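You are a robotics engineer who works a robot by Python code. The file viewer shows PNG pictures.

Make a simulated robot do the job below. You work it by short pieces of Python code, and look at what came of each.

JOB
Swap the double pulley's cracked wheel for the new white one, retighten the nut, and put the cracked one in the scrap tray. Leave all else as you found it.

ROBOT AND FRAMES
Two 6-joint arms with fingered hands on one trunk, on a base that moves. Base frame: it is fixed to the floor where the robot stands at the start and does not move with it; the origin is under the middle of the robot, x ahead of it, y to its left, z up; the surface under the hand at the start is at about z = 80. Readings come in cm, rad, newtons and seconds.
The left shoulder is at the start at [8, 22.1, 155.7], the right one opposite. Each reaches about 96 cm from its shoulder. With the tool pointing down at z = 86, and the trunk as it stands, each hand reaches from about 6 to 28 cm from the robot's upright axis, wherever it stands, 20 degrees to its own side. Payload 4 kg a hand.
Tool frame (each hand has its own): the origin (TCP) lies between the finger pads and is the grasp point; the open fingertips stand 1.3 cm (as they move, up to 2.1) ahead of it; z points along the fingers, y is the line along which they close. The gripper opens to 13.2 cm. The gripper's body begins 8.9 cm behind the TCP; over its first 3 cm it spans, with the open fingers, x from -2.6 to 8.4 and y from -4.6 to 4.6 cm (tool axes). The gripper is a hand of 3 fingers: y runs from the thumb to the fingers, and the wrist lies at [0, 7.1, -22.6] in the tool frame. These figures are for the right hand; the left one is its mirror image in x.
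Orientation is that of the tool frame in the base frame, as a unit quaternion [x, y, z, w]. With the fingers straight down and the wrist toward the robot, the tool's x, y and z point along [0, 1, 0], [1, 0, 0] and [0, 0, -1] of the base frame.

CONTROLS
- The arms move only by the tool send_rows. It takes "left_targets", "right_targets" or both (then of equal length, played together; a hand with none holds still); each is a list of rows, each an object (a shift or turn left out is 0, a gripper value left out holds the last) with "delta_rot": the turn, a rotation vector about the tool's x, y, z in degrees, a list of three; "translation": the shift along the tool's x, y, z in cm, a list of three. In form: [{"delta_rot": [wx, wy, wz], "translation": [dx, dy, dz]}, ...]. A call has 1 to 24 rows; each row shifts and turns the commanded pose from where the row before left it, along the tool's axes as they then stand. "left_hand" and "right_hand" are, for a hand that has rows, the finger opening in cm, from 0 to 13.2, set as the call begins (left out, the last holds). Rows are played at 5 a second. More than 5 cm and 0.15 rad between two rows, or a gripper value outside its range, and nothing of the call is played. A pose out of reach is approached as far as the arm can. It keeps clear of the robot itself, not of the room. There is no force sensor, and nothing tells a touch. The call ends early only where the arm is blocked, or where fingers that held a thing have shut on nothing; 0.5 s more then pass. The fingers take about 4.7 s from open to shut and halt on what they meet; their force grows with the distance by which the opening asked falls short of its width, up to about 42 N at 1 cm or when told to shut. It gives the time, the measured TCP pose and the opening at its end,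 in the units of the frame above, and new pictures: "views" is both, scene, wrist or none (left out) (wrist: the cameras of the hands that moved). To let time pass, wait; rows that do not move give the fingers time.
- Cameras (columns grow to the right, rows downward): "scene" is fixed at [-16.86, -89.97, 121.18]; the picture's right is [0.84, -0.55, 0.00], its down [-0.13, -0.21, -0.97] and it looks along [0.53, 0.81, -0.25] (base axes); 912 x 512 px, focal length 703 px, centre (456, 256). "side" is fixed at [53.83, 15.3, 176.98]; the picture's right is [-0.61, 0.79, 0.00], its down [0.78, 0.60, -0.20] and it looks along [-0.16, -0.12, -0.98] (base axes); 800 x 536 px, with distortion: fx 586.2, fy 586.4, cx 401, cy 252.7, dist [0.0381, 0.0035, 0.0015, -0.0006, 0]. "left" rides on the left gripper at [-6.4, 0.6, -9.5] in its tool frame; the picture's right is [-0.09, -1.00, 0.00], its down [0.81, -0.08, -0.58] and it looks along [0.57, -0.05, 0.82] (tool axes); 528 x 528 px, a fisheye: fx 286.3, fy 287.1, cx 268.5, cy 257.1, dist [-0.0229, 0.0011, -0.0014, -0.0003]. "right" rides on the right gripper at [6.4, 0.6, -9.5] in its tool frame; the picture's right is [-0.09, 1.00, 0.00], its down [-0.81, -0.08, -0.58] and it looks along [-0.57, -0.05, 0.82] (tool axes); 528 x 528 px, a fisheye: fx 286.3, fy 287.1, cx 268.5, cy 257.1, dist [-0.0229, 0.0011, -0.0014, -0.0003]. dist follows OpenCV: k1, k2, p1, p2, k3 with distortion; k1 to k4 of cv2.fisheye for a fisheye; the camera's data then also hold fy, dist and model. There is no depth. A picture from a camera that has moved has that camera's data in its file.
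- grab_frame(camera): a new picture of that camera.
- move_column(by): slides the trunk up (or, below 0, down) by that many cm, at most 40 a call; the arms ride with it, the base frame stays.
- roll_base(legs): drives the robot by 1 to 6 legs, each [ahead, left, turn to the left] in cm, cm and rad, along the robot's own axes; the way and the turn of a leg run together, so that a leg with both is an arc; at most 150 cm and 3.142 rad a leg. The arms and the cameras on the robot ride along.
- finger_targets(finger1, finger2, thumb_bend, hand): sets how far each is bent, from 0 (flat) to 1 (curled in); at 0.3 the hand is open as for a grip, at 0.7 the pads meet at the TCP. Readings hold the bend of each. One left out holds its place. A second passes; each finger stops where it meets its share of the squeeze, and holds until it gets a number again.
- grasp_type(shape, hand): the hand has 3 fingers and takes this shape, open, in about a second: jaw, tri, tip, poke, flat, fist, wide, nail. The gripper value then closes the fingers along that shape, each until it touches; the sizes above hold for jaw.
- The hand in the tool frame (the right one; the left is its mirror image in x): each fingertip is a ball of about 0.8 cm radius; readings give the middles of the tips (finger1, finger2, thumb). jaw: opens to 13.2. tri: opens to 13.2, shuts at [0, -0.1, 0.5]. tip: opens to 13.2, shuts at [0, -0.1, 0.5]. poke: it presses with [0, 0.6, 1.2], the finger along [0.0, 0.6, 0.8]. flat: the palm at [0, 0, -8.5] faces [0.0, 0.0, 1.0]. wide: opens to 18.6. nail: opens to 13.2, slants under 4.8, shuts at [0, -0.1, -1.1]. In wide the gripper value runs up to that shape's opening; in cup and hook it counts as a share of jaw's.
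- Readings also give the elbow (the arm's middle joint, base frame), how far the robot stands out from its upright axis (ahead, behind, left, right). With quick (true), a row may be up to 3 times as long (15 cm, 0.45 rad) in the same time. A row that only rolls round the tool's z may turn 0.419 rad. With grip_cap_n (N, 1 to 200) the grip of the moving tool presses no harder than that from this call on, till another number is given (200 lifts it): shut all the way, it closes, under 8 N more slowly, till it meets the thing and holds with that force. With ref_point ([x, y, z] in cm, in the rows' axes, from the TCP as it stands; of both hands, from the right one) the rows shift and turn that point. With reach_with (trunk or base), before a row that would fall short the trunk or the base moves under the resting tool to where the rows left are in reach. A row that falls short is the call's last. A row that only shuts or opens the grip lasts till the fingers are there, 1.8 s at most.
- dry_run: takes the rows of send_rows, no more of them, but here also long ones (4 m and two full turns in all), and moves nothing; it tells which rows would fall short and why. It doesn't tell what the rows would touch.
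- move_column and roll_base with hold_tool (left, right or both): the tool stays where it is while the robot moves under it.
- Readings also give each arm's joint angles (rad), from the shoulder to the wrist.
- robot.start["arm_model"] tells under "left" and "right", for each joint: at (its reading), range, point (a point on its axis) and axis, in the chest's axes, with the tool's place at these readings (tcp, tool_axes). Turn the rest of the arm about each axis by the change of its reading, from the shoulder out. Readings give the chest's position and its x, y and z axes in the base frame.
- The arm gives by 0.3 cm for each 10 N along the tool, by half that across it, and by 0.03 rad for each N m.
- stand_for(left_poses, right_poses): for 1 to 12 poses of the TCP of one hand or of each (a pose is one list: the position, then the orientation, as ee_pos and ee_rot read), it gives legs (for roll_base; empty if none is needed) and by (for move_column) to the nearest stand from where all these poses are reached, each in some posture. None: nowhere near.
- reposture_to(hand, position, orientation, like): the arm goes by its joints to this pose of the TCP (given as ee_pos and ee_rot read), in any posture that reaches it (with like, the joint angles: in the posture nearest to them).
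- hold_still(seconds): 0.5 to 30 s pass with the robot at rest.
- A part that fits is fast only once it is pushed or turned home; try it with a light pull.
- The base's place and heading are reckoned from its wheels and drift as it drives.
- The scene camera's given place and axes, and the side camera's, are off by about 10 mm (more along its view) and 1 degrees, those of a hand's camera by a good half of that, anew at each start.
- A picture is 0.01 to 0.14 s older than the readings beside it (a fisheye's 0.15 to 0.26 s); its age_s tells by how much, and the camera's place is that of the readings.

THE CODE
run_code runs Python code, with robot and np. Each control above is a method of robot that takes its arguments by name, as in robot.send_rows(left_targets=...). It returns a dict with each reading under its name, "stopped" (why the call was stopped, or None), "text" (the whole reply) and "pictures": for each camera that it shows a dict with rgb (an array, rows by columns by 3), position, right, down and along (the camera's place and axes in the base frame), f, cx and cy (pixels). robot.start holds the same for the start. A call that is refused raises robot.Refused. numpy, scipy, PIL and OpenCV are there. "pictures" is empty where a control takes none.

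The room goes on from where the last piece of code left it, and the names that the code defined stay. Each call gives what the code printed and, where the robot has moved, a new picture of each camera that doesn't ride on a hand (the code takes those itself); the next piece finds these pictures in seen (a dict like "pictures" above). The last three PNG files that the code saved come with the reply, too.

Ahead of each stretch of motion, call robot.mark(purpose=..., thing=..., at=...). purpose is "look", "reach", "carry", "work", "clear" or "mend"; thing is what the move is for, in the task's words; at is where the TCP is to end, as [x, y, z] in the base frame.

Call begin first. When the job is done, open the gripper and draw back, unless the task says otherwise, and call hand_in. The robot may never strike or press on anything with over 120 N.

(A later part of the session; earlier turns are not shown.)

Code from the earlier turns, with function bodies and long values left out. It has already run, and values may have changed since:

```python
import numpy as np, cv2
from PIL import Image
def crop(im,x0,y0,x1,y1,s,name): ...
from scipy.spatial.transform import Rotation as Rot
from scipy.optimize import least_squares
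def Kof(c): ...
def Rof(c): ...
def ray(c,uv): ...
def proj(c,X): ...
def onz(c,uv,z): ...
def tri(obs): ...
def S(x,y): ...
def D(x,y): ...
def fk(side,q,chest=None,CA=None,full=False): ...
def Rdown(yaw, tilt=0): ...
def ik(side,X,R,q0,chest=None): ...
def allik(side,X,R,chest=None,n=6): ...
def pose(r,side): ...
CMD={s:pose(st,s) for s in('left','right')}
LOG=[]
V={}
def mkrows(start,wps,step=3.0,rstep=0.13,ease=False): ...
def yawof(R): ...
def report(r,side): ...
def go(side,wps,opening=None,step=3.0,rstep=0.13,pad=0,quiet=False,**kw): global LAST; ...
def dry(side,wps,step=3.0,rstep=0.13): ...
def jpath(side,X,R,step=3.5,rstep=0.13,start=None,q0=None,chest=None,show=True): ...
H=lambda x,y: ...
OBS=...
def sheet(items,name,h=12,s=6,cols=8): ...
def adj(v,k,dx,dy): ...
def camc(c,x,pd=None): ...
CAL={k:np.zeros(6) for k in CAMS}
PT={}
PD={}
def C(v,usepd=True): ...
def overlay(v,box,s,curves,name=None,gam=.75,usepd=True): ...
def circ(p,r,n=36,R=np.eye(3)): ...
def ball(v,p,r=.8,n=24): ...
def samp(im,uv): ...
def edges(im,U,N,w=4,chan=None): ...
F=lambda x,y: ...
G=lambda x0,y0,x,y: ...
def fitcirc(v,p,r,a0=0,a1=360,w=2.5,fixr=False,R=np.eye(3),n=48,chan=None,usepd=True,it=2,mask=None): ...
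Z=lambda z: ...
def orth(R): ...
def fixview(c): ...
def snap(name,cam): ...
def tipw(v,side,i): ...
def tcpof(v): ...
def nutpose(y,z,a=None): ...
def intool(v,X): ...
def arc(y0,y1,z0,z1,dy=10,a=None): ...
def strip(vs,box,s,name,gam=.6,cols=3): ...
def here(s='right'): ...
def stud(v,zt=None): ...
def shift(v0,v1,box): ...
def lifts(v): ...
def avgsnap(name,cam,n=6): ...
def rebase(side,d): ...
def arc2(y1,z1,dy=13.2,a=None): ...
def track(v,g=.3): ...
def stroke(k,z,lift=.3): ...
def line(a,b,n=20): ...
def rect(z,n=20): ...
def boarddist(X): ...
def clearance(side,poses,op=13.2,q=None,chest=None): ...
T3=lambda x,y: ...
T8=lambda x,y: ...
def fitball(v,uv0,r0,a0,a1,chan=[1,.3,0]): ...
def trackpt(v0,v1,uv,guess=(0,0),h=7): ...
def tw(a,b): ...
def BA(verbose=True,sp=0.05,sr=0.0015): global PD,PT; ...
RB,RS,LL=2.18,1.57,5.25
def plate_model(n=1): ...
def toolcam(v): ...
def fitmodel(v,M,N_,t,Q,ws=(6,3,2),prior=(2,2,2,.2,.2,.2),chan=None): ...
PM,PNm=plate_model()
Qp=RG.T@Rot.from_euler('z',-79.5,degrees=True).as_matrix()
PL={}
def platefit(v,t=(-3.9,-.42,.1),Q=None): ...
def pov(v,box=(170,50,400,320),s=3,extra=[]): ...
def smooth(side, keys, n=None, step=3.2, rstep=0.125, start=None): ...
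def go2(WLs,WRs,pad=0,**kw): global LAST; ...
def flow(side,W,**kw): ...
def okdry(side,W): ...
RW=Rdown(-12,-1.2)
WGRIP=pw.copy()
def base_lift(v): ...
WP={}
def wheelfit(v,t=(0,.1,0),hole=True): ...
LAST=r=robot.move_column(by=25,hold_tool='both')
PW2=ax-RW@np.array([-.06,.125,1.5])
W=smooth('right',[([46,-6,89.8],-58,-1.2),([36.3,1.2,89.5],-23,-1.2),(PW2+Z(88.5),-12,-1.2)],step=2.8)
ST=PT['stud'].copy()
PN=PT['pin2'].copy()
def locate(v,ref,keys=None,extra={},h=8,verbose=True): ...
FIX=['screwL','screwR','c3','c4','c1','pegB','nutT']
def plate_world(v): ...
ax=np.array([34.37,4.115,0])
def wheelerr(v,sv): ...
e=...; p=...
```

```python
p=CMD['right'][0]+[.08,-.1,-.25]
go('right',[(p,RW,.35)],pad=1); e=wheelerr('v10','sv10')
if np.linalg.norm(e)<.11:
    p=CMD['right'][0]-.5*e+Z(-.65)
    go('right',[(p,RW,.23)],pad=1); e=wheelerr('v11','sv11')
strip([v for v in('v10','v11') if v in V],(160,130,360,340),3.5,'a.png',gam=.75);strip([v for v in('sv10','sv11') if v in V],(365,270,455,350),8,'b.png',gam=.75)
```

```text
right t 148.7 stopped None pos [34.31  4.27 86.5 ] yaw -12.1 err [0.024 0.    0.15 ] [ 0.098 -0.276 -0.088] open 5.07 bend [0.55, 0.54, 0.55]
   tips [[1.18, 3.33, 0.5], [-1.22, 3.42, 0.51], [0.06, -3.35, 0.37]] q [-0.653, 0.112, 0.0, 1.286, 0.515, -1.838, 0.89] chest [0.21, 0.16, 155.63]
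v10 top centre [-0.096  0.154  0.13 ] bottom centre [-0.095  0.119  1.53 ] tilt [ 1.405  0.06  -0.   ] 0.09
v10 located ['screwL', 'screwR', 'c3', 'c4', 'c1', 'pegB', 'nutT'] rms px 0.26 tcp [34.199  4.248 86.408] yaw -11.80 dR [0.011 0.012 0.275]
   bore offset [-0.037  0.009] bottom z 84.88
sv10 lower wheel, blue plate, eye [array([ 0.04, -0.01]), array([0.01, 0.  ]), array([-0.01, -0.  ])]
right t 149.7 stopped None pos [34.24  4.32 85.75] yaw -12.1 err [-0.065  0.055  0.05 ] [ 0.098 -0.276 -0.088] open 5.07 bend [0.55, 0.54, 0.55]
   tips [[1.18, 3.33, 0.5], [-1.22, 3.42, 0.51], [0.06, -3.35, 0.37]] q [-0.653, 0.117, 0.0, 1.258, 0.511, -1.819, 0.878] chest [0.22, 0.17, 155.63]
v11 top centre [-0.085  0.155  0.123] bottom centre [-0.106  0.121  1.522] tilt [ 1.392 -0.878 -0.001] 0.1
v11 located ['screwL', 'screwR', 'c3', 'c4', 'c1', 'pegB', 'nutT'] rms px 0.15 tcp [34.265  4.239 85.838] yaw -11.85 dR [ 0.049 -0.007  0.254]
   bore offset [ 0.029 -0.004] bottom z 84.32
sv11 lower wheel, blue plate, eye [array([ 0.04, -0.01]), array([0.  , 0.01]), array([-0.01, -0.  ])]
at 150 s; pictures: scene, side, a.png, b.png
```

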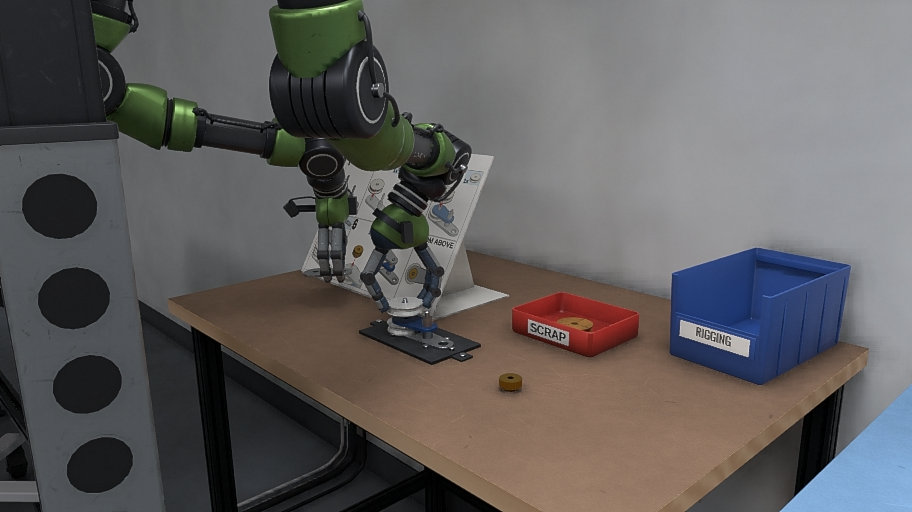

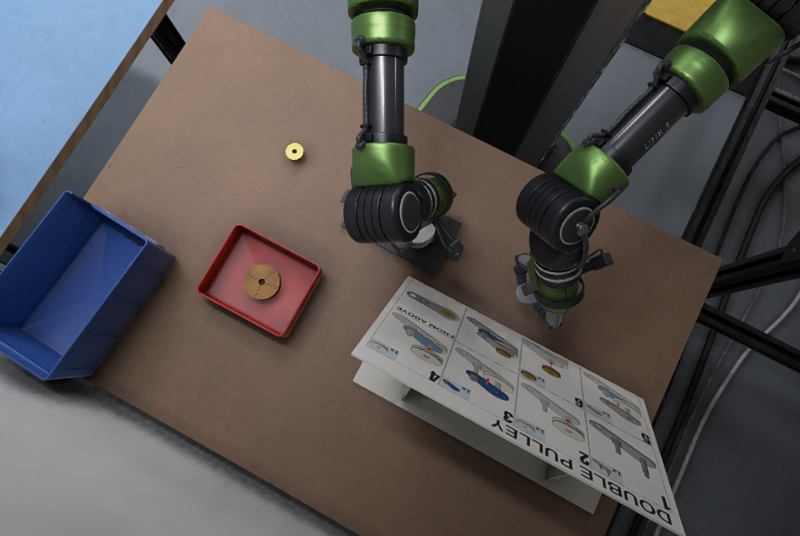

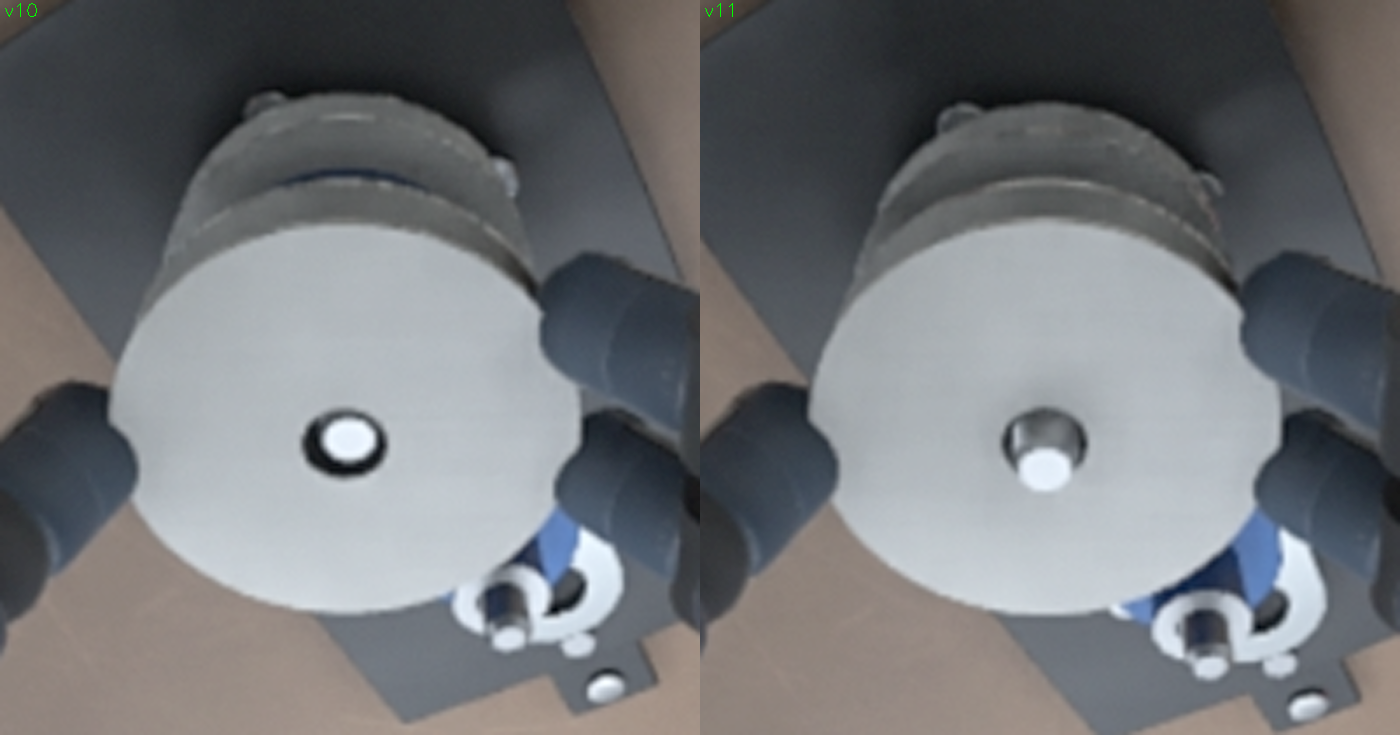

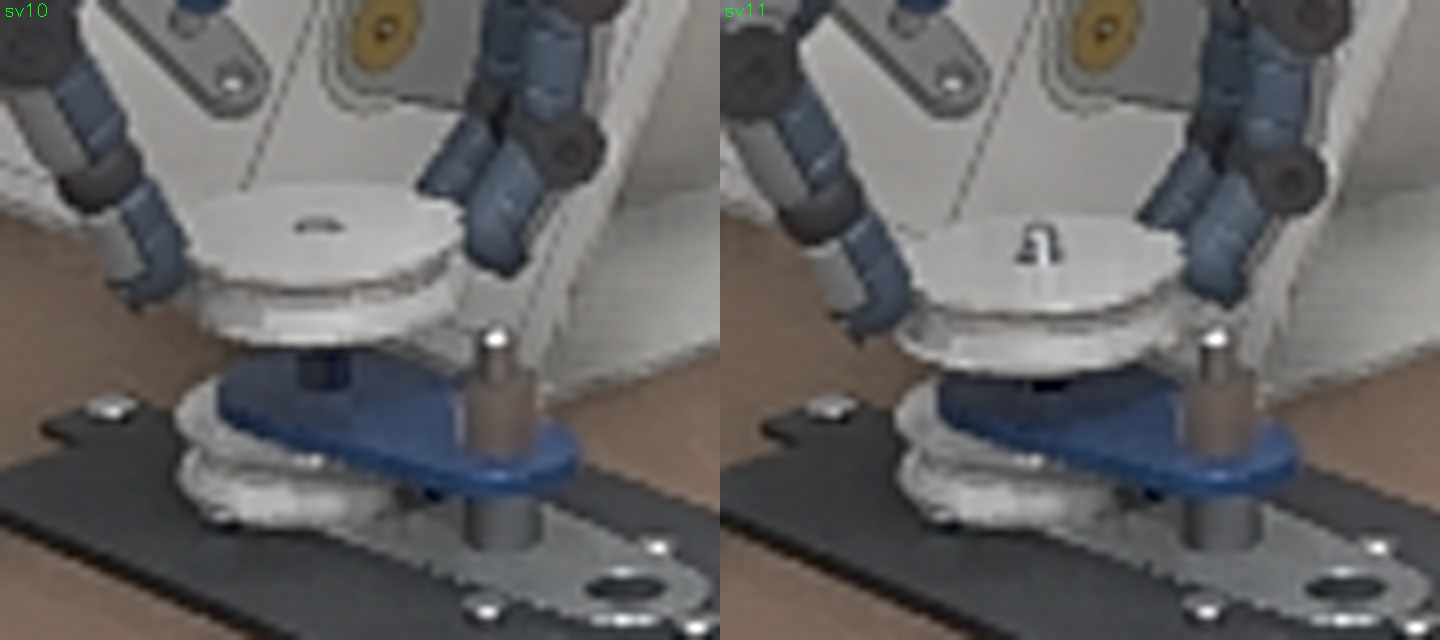

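```python
go('right',[(CMD['right'][0]+Z(-1.3),RW,.33)],pad=1); e=wheelerr('v12','sv12')
if abs(WP['v12'][0][2]-.13)<.15:
    rebase('right',.7*(tcpof('v12')[0]-CMD['right'][0]))
    robot.mark(purpose='clear',thing='new white wheel',at=(CMD['right'][0]+Z(4.4)).tolist())
    flow('right',[here()]+smooth('right',[(CMD['right'][0]+Z(4.4),-12,-1.2)],n=4),opening=6.8)
    snap('v13','right');avgsnap('sv13','scene',3);avgsnap('dv13','side',3);avgsnap('l10','left',3);base_lift('sv13')
    t,Q=wheelfit('v13',(0,.1,4.4),hole=False);p,R=locate('v13','w1',FIX);print('wheel top',p+R@t);platefit('l10')
    strip(['w1','v13'],(160,110,360,340),3.5,'a.png',gam=.75);strip(['sw1','sv13'],(365,270,455,350),8,'b.png',gam=.75)
```

```text
right t 150.8 stopped None pos [34.3   4.23 84.56] yaw -12.1 err [-0.005 -0.035  0.16 ] [ 0.098 -0.276 -0.088] open 5.07 bend [0.55, 0.54, 0.55]
   tips [[1.18, 3.33, 0.5], [-1.22, 3.42, 0.51], [0.06, -3.35, 0.37]] q [-0.654, 0.131, 0.0, 1.206, 0.506, -1.782, 0.859] chest [0.21, 0.16, 155.64]
v12 top centre [-0.085  0.155  0.125] bottom centre [-0.115  0.119  1.524] tilt [ 1.459 -1.236 -0.   ] 0.1
v12 located ['screwL', 'screwR', 'c3', 'c4', 'c1', 'pegB', 'nutT'] rms px 0.25 tcp [34.259  4.268 84.649] yaw -11.83 dR [ 0.005 -0.012  0.274]
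   bore offset [0.021 0.02 ] bottom z 83.13
sv12 lower wheel, blue plate, eye [array([ 0.05, -0.01]), array([0.01, 0.  ]), array([-0.01, -0.  ])]
right t 153.4 stopped None pos [34.33  4.25 88.9 ] yaw -12.1 err [ 0.057 -0.017 -0.074] [ 0.098 -0.276 -0.088] open 6.67 bend [0.5, 0.5, 0.5]
   tips [[1.16, 4.21, 0.53], [-1.16, 4.05, 0.56], [-0.04, -4.18, 0.45]] q [-0.654, 0.094, 0.0, 1.381, 0.525, -1.904, 0.93] chest [0.2, 0.16, 155.63]
sv13 lower wheel, blue plate, eye [array([ 0.04, -0.01]), array([ 0.01, -0.  ]), array([-0.02,  0.  ])]
v13 top centre [-0.069  0.063  4.415] bottom centre [-0.076  0.028  5.814] tilt [ 1.412 -0.306  0.   ] 0.1
v13 located ['screwL', 'screwR', 'c3', 'c4', 'c1', 'pegB', 'nutT'] rms px 0.19 tcp [34.227  4.246 88.844] yaw -11.88 dR [ 0.131 -0.004  0.222]
wheel top [34.379  4.159 84.432]
l10 axle hole [-3.954 -0.256  0.239] pin hole [ 1.264  0.23  -0.069] rot [ 6.509  4.051 -1.484] 0.22
at 153 s; pictures: scene, side, a.png, b.png
```

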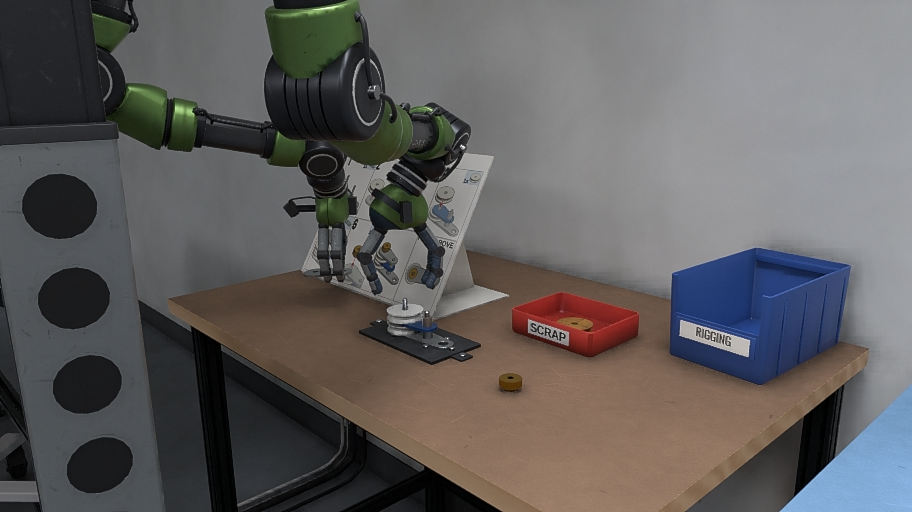

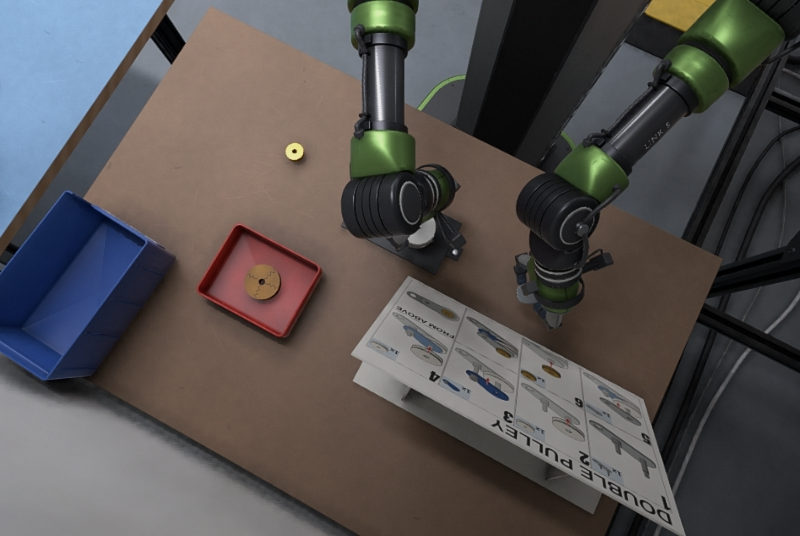

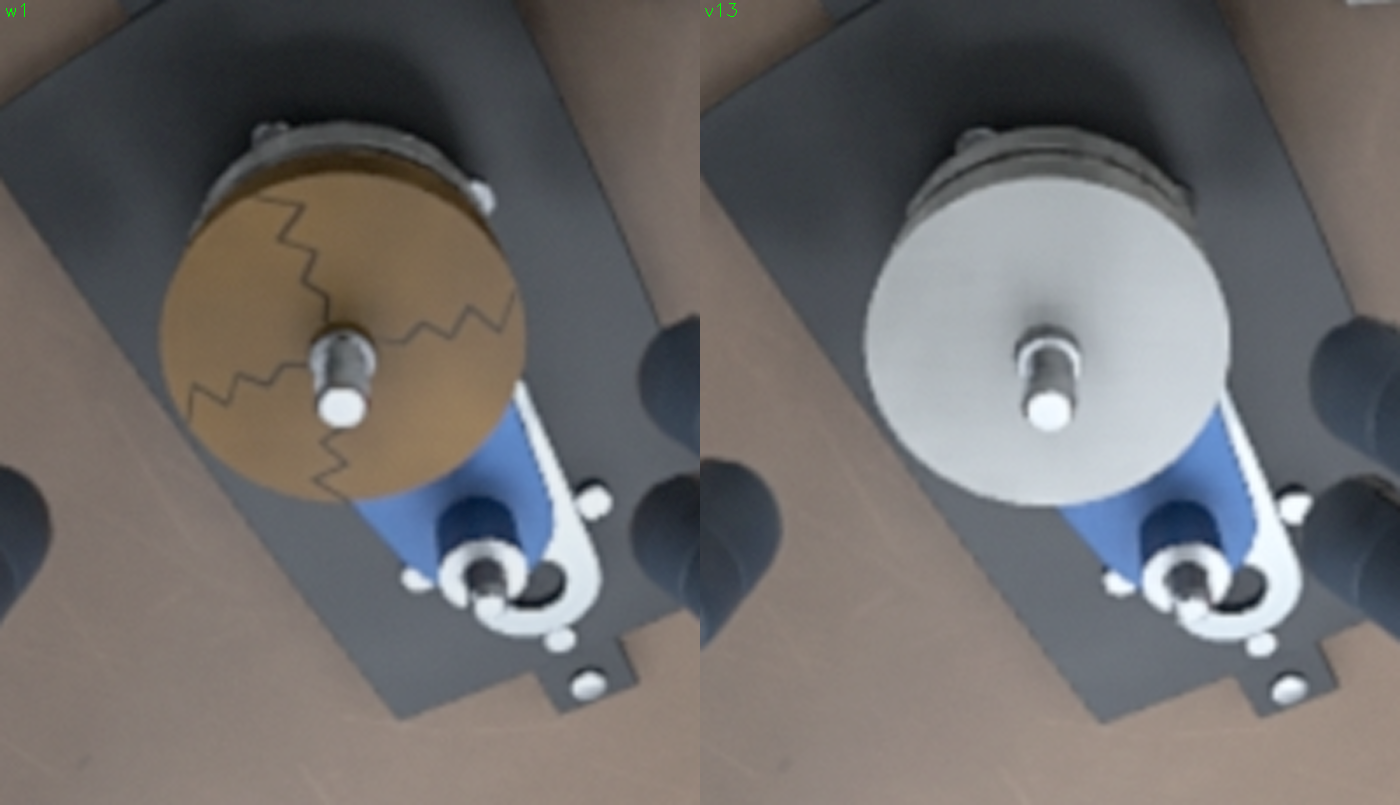

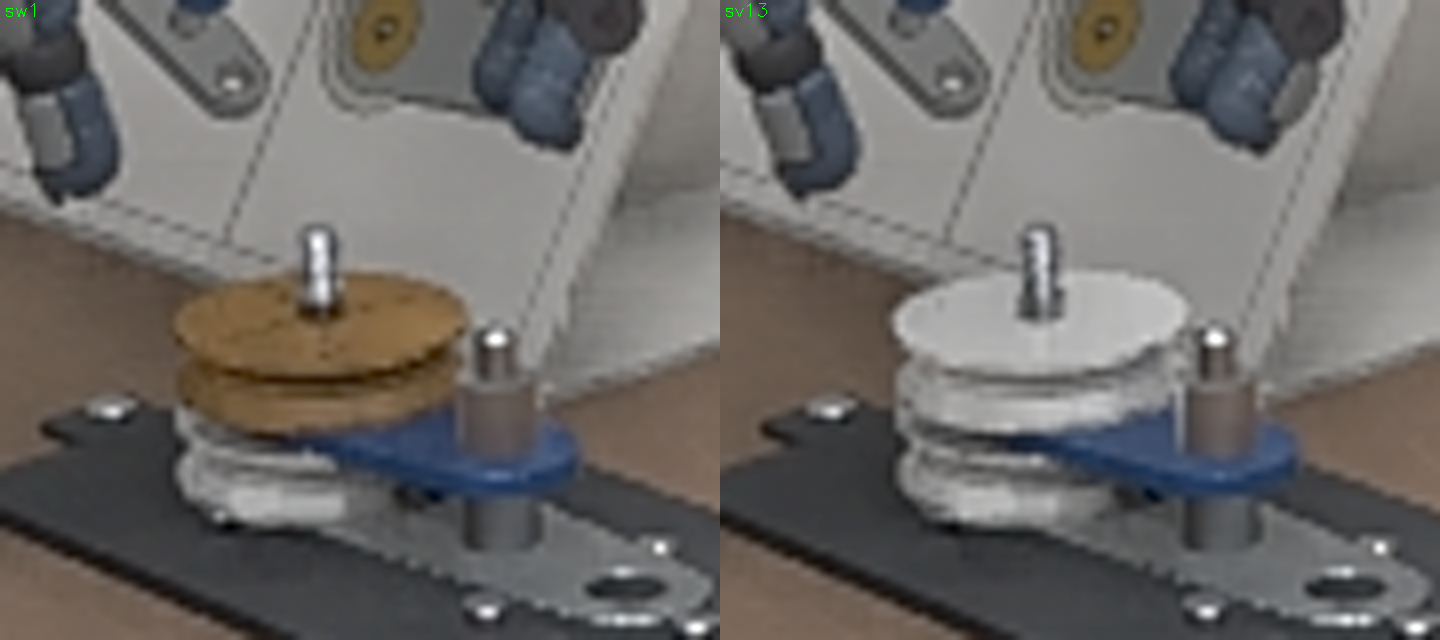

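```python
def jointfit(v,sv,t,Q,verbose=True):
    p,R=V[v]['tcp']; c=toolcam(v); cs_=C(sv); t=np.array(t,float); off=np.zeros(2)
    def prep(cam,X,Xt,Xn,im,w):
        U=proj(cam,X);Tn=proj(cam,Xt)-U;Nn=np.c_[Tn[:,1],-Tn[:,0]];Nn/=np.linalg.norm(Nn,axis=1,keepdims=True);Nn*=np.sign(((proj(cam,Xn)-U)*Nn).sum(1))[:,None];return U,Nn
    for w in(2,1.5,1.2):
        # silhouette: bottom edge where the side wall faces the camera
        cm=Q.T@(c['position']-t); M1=PM+np.outer(((cm-PM)*PNm).sum(1)>0,[0,0,-.4]); T_=np.cross([0,0,1.],PNm)
        U,Nn=prep(c,t+M1@Q.T,t+(M1+.01*T_)@Q.T,t+(M1+.01*PNm)@Q.T,None,w); E,m=edges(V[v]['rgb'],U,Nn,w+.5,chan=[1,-.4,-.6]); wt=np.clip(m/8,0,1)
        f=lambda x:np.r_[wt*((proj(c,t+x[:3]+M1@(Rot.from_rotvec(x[3:6]).as_matrix()@Q).T)-E)*Nn).sum(1)/.3,x[:6]/np.array([2,2,2,.3,.3,.3])]
        s=least_squares(f,np.zeros(6),loss='cauchy');t=t+s.x[:3];Q=Rot.from_rotvec(s.x[3:6]).as_matrix()@Q
    print(v,t,np.degrees(Rot.from_matrix(Q@Qp.T).as_rotvec()),np.degrees(np.sqrt(np.diag(np.linalg.inv(s.jac.T@s.jac)))[3:]));return t,Q
for v in('l6','l9','l10'): jointfit(v,'sv13',*PL[v])
p,R=V['l10']['tcp'];t,Q=PL['l10'];rv=np.degrees(Rot.from_matrix(Q@Qp.T).as_rotvec())
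ims=[overlay('sv13',(298,262,358,284),12,[],gam=1)]
for roll in(2,4.5,7):
    Qr=Rot.from_rotvec(np.radians([roll,rv[1]+(roll-rv[0])*.1,rv[2]])).as_matrix()@Qp
    ims.append(overlay('sv13',(298,262,358,284),12,[p+(t+PM[:50]@Qr.T)@R.T-Z(.15),p+(t+(PM[:50]-Z(.4))@Qr.T)@R.T-Z(.15)],gam=1))
ims+=[overlay('sw1',(298,262,358,284),12,[],gam=1),ims[0]]
Image.fromarray(np.vstack([np.hstack(ims[i:i+2]) for i in(0,2,4)])).save('a.png')
for v in('sw1','sv13'): print(v,V[v]['rgb'][264:282,319:322].mean(1).round().astype(int).T)
```

```text
l6 [-3.942 -0.317  0.089] [ 0.912  1.754 -1.176] [1.073 0.356 0.126]
l9 [-3.949 -0.264  0.133] [ 0.913  1.924 -1.571] [1.184 0.38  0.126]
l10 [-3.945 -0.281  0.144] [ 0.728  2.314 -1.601] [1.218 0.397 0.121]
sw1 [[ 69  77  91  93  66  64  58  52  46  47  44  39  67 111  83  80  68  68]
 [ 68  76  90  92  67  65  59  53  46  46  41  35  64 108  81  75  58  56]
 [ 67  75  89  91  66  65  59  53  47  46  40  34  62 107  78  70  51  47]]
sv13 [[ 67  75  83  98  79  66  57  48  44  45  43  35  44 112  86  81  68  68]
 [ 66  74  82  98  79  66  57  49  45  45  41  32  41 109  83  76  58  55]
 [ 65  74  81  97  79  66  57  50  46  46  41  31  39 107  80  71  51  47]]
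at 153 s; pictures: a.png
```

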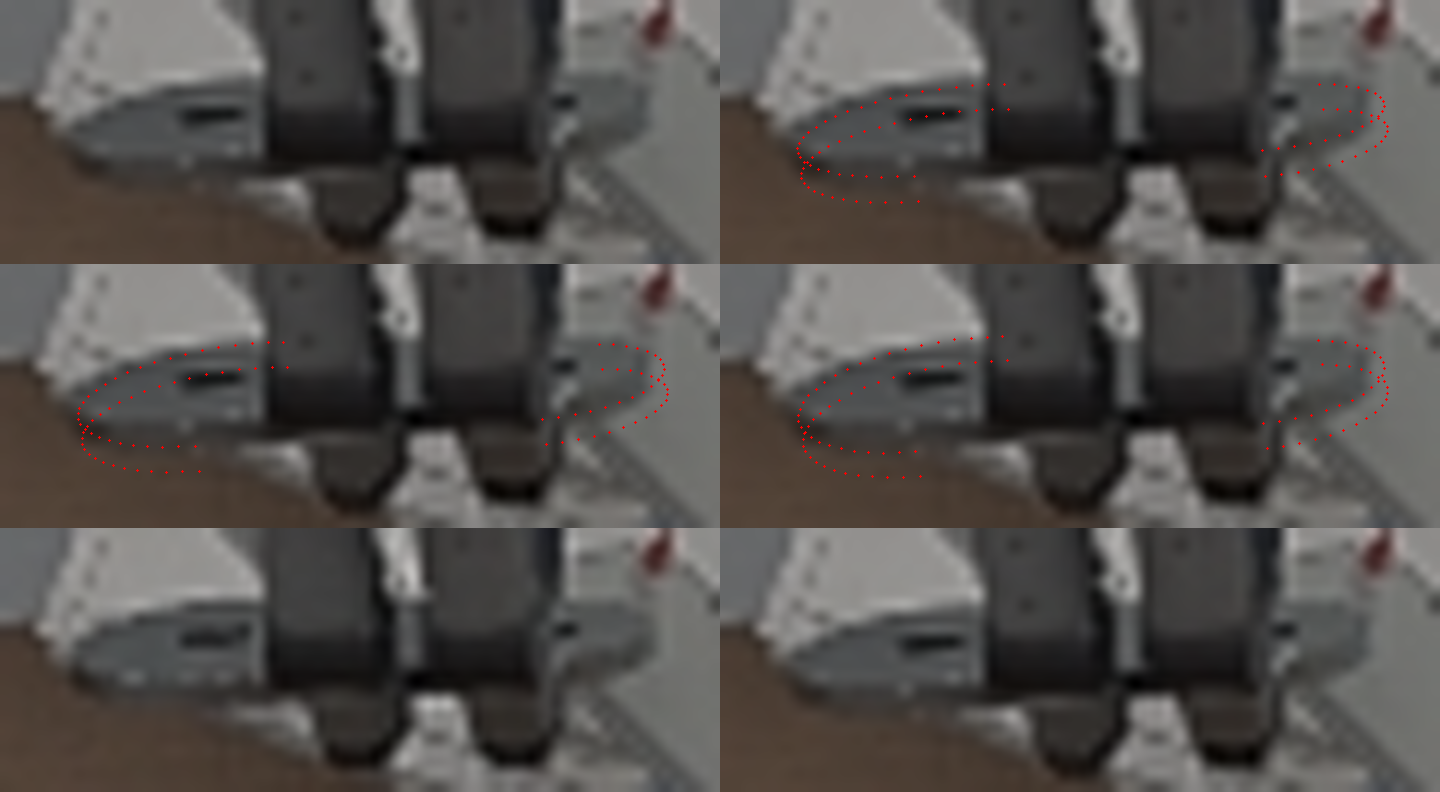

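```python
tP,QP=jointfit('l10','sv13',*PL['l10'])
hd=np.degrees(np.arctan2(*(PN-ST)[1::-1]))
RL=Rot.from_euler('z',hd,degrees=True).as_matrix()@(Rot.from_rotvec(np.radians([.5,2.2,-1.65])).as_matrix()@Qp).T
mid=(ST+PN)/2;mid[2]=0
PLt=mid+Z(87.2)-RL@(tP+QP@[LL/2,0,0]);print(PLt,yawof(RL),RL[:,2])
def blendto(W,R):
    d=Rot.from_matrix(R@W[-1][1].T).as_rotvec(); return [(p,Rot.from_rotvec(d*(i+1)/len(W)).as_matrix()@Q) for i,(p,Q) in enumerate(W)]
rebase('right',.6*(tcpof('v13')[0]-CMD['right'][0]));track('l10',.3)
WLs=[here('left')]*2+blendto(smooth('left',[([33,15,88.8],-142),([34.8,3,88.8],-160),(PLt,yawof(RL))],n=14),RL)
NT=np.r_[PT['nutT'][:2],0];NOFF=np.array([0,.25,0])
WRs=smooth('right',[([34.8,-2,89.6],-29,-1),([35.7,-15,88.5],-66),(nutpose(-80,85,NT)[0],-80)],n=15)
clearance('left',WLs[1::3],3.4)
if okdry('right',WRs):
    robot.mark(purpose='carry',thing='top plate',at=(PLt-Z(2.3)).tolist())
    go2(WLs,WRs,pad=1,right_hand=4.4)
    snap('p1','left');snap('sp1','scene');snap('m1','right');print(V['p1']['tcp'][0]-CMD['left'][0],track('m1',.3))
    platefit('p1',tP,QP);Image.fromarray(np.hstack([pov('l5'),pov('p1')])).save('a.png');strip(['sl5','sp1'],(375,270,465,350),8,'b.png',gam=.75)
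    overlay('p1',(0,0,528,528),2,[PT[k] for k in PT],'c.png')
```

```text
l10 [-3.945 -0.281  0.144] [ 0.728  2.314 -1.601] [1.218 0.397 0.121]
[35.149  0.267 87.192] -164.61311424831786 [-0.019  0.034 -0.999]
[32.265 24.985 86.319] yaw -126 [-0.15 -0.43  1.78 -0.69 -1.1  -1.81] e 0.00 tips 6.5 minz 85.8 cam 18.6 hand 13.2 forearm 23.9
[32.559 19.967 88.026] yaw -134 [-0.36 -0.42  1.83 -0.69 -1.19 -1.79] e 0.00 tips 7.6 minz 87.5 cam 19.3 hand 14.6 forearm 25.8
[33.109 13.99  88.8  ] yaw -144 [-0.57 -0.37  1.82 -0.69 -1.26 -1.78] e 0.00 tips 8.3 minz 88.3 cam 19.3 hand 15.3 forearm 27.0
[34.042  7.795 88.8  ] yaw -153 [-0.73 -0.27  1.75 -0.69 -1.28 -1.8 ] e 0.00 tips 8.2 minz 88.3 cam 18.5 hand 15.4 forearm 27.5
[34.934  1.987 88.487] yaw -162 [-0.84 -0.17  1.65 -0.67 -1.26 -1.85] e 0.00 tips 9.0 minz 88.0 cam 17.4 hand 16.0 forearm 28.3
right 15 every row is in reach
left t 157.9 stopped None pos [35.14  0.07 87.14] yaw -164.4 err [-0.009 -0.197 -0.052] [ 0.262 -0.06   0.238] open 3.34 bend [0.61, 0.61, 0.6]
   tips [[-1.2, 2.35, 0.57], [1.15, 2.34, 0.48], [-0.06, -2.44, 0.29]] q [-0.874, -0.134, 0.0, 1.576, -0.679, -1.232, -1.847] chest [0.07, -0.03, 155.58]
right t 157.9 stopped None pos [ 36.04 -20.68  84.95] yaw -80.1 err [ 0.001  0.055 -0.05 ] [ 0.114  0.01  -0.13 ] open 4.41 bend [0.57, 0.57, 0.57]
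   tips [[1.21, 2.96, 0.5], [-1.18, 2.99, 0.45], [-0.07, -3.05, 0.45]] q [0.187, -0.182, 0.0, 1.552, 0.648, -1.639, 1.166] chest [0.07, -0.03, 155.58]
[-0.054 -0.083 -0.025] [ 0.024  0.085 -0.04 ]
p1 axle hole [-3.91  -0.302  0.213] pin hole [ 1.312  0.187 -0.009] rot [ 1.232  2.562 -1.283] 0.19
at 158 s; pictures: scene, side, a.png, b.png, c.png
```

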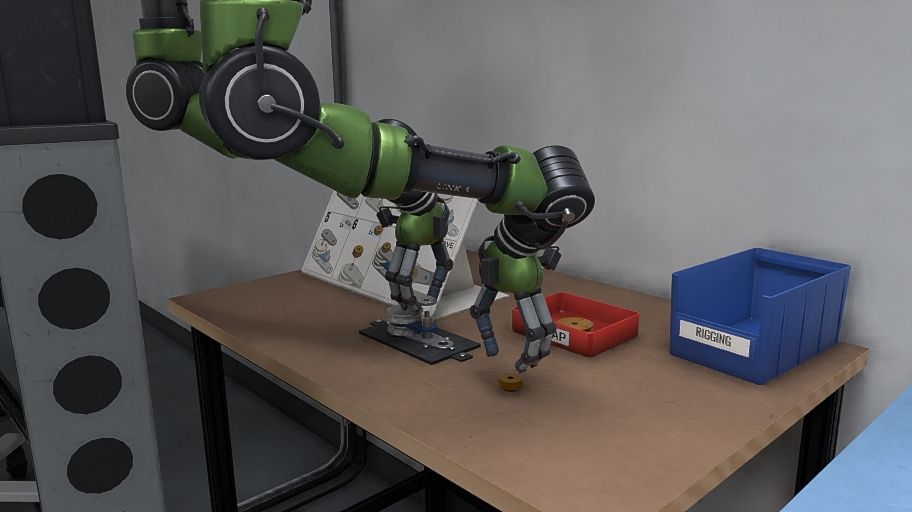

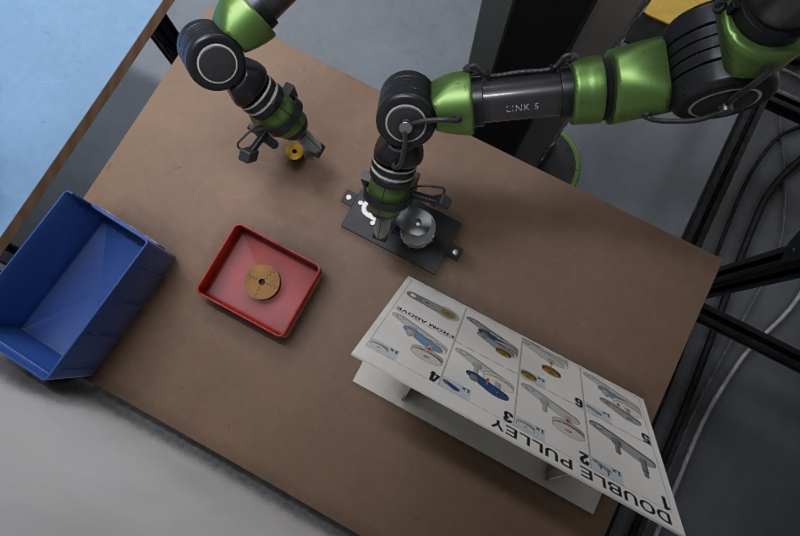

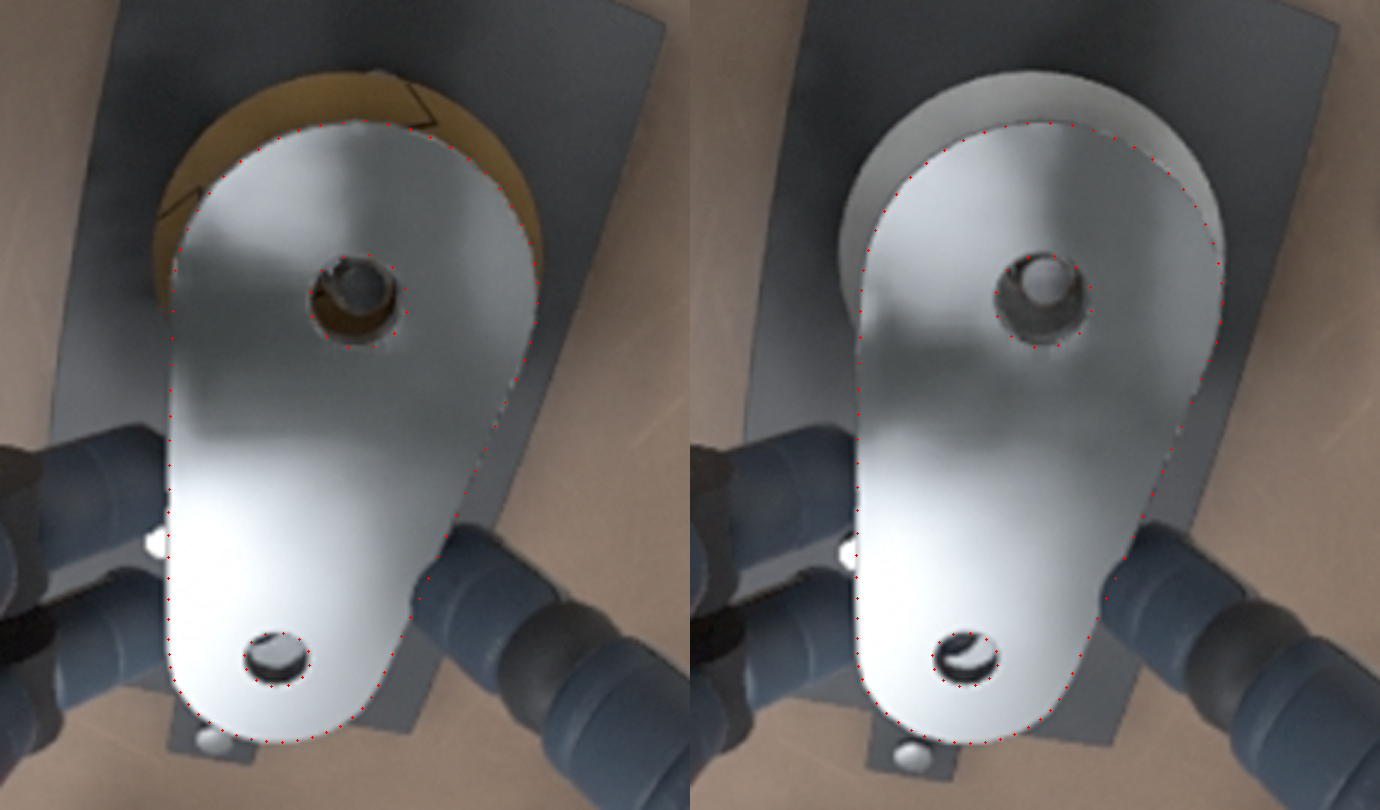

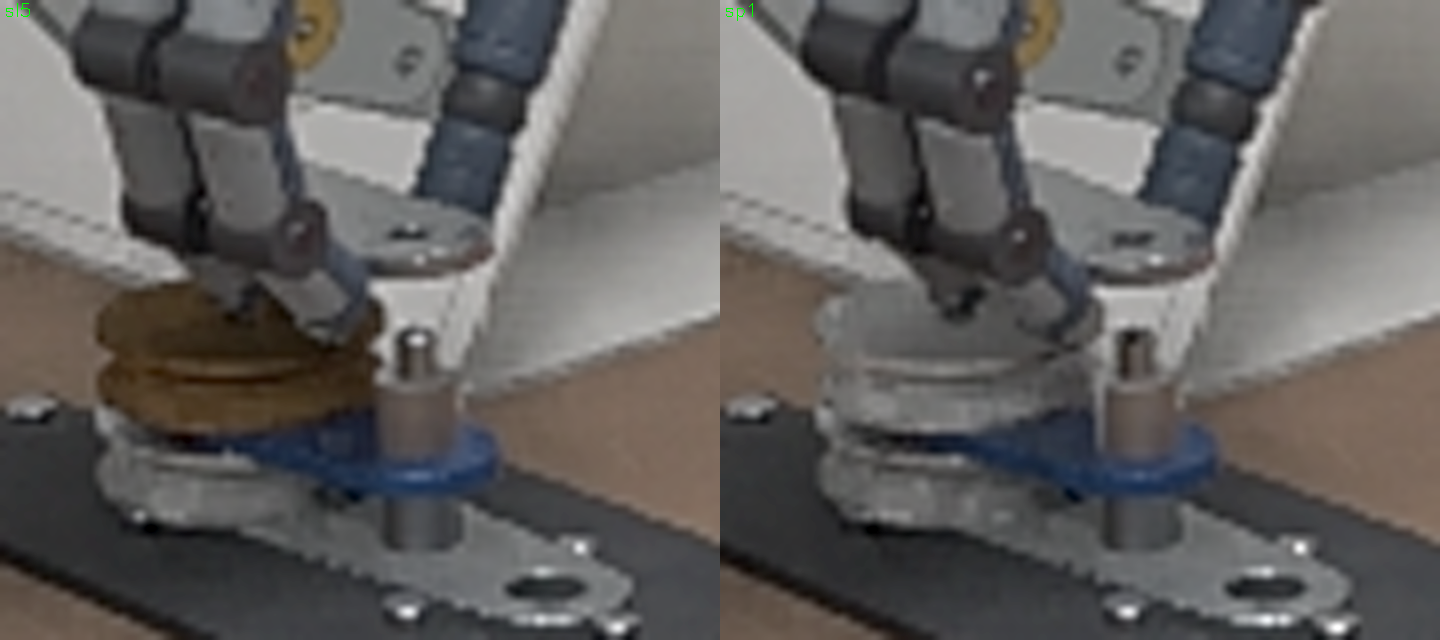

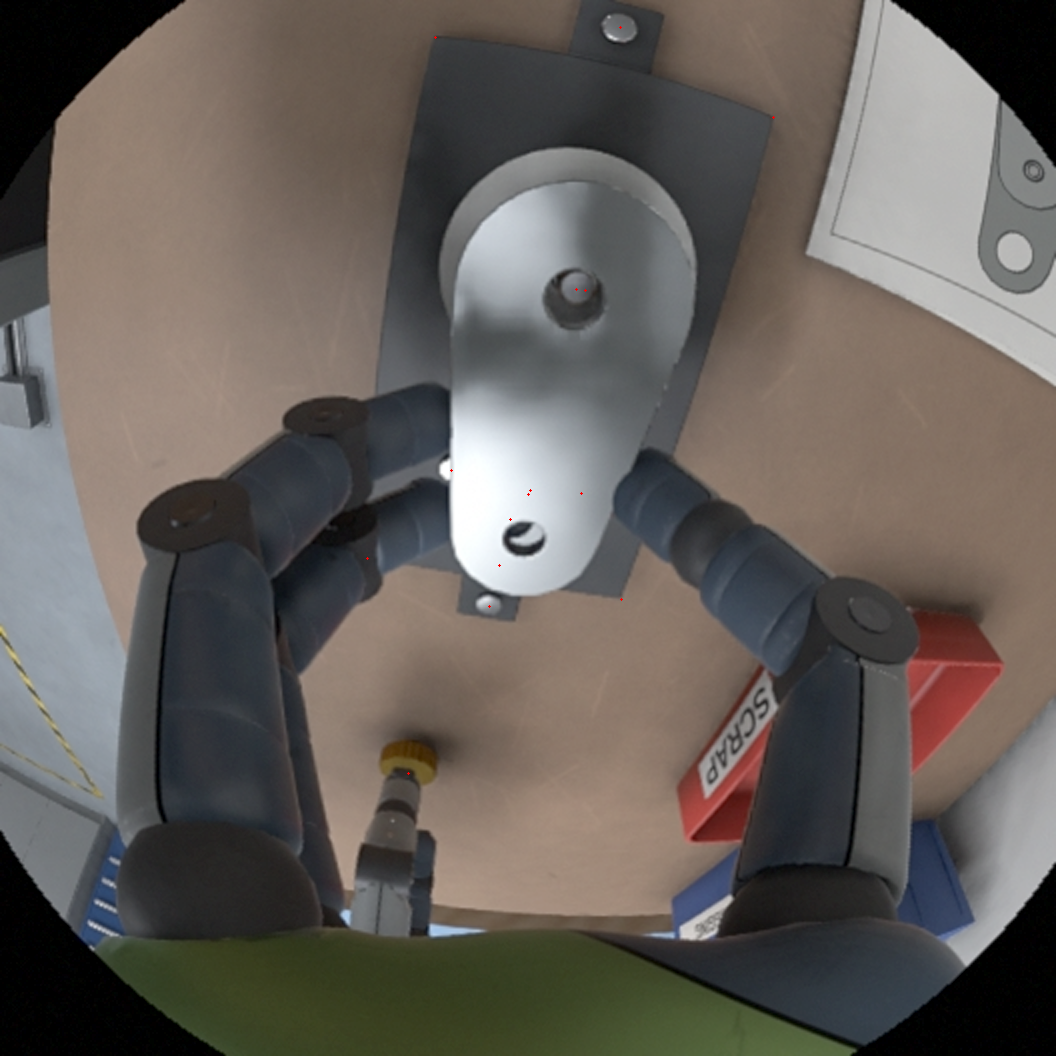

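```python
LF=['screwL','screwR','c2','c3','c4']
def plateerr(v,fit=True):
    if fit: platefit(v,tP,QP)
    t,Q=PL[v];p,R=locate(v,'l2c',LF);a=p+R@(t+Q@[0,0,-.2]);b=p+R@(t+Q@[LL,0,-.2])
    print('   axle hole',a[:2]-ST[:2],'z top %.2f'%(a[2]+.2),' pin hole',b[:2]-PN[:2],'z top %.2f'%(b[2]+.2));return a-ST,b-PN
for v in('l3','l4','l5'): plateerr(v,False)
ea,eb=plateerr('p1');base_lift('sp1')
```

```text
l3 located ['screwR', 'c2', 'c4'] rms px 0.04 tcp [35.065  0.328 85.333] yaw -162.86 dR [-0.073  0.022  0.097]
   axle hole [-0.043  0.019] z top 84.96  pin hole [-0.043 -0.022] z top 84.96
l4 located ['screwR', 'c2', 'c4'] rms px 0.16 tcp [35.106  0.329 85.089] yaw -162.93 dR [-0.058  0.062  0.101]
   axle hole [-0.054  0.058] z top 85.05  pin hole [0.015 0.031] z top 85.15
l5 located ['screwL', 'c2', 'c3', 'c4'] rms px 0.17 tcp [35.098  0.283 87.196] yaw -162.83 dR [-0.079 -0.031  0.172]
   axle hole [-0.105  0.014] z top 87.07  pin hole [ 0.014 -0.001] z top 87.24
p1 axle hole [-3.91  -0.302  0.213] pin hole [ 1.312  0.187 -0.009] rot [ 1.232  2.562 -1.283] 0.19
p1 located ['screwL', 'c2', 'c3', 'c4'] rms px 0.12 tcp [35.111  0.216 87.218] yaw -164.32 dR [-0.153 -0.047  0.107]
   axle hole [-0.027 -0.06 ] z top 87.16  pin hole [-0.027 -0.101] z top 87.18
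sp1 lower wheel, blue plate, eye [array([ 0.06, -0.03]), array([-0.03,  0.04]), array([-0.02,  0.01])]
at 158 s; pictures: none, as the robot has not moved
```

```python
go('left',[(CMD['left'][0]+[.015,.08,-1.3],RL,.33)],pad=1)
snap('p2','left');snap('sp2','scene');ea,eb=plateerr('p2');base_lift('sp2')
Image.fromarray(np.hstack([pov('l4'),pov('p2')])).save('a.png');strip(['sp1','sp2'],(375,270,465,350),8,'b.png',gam=.75)
```

```text
left t 159.1 stopped None pos [35.11  0.31 86.05] yaw -164.4 err [-0.054 -0.037  0.158] [ 0.262 -0.06   0.238] open 3.34 bend [0.61, 0.61, 0.6]
   tips [[-1.2, 2.35, 0.57], [1.15, 2.34, 0.48], [-0.06, -2.44, 0.29]] q [-0.869, -0.127, 0.0, 1.531, -0.688, -1.201, -1.826] chest [0.07, -0.03, 155.58]
p2 axle hole [-3.906 -0.295  0.191] pin hole [ 1.317  0.198 -0.007] rot [ 2.277  2.418 -1.252] 0.15
p2 located ['screwL', 'screwR', 'c2', 'c3', 'c4'] rms px 0.21 tcp [35.157  0.364 86.113] yaw -164.36 dR [-0.145 -0.028  0.065]
   axle hole [0.02  0.085] z top 86.08  pin hole [0.011 0.042] z top 86.07
sp2 lower wheel, blue plate, eye [array([ 0.06, -0.02]), array([-0.03,  0.05]), array([-0.02,  0.01])]
at 159 s; pictures: scene, side, a.png, b.png
```

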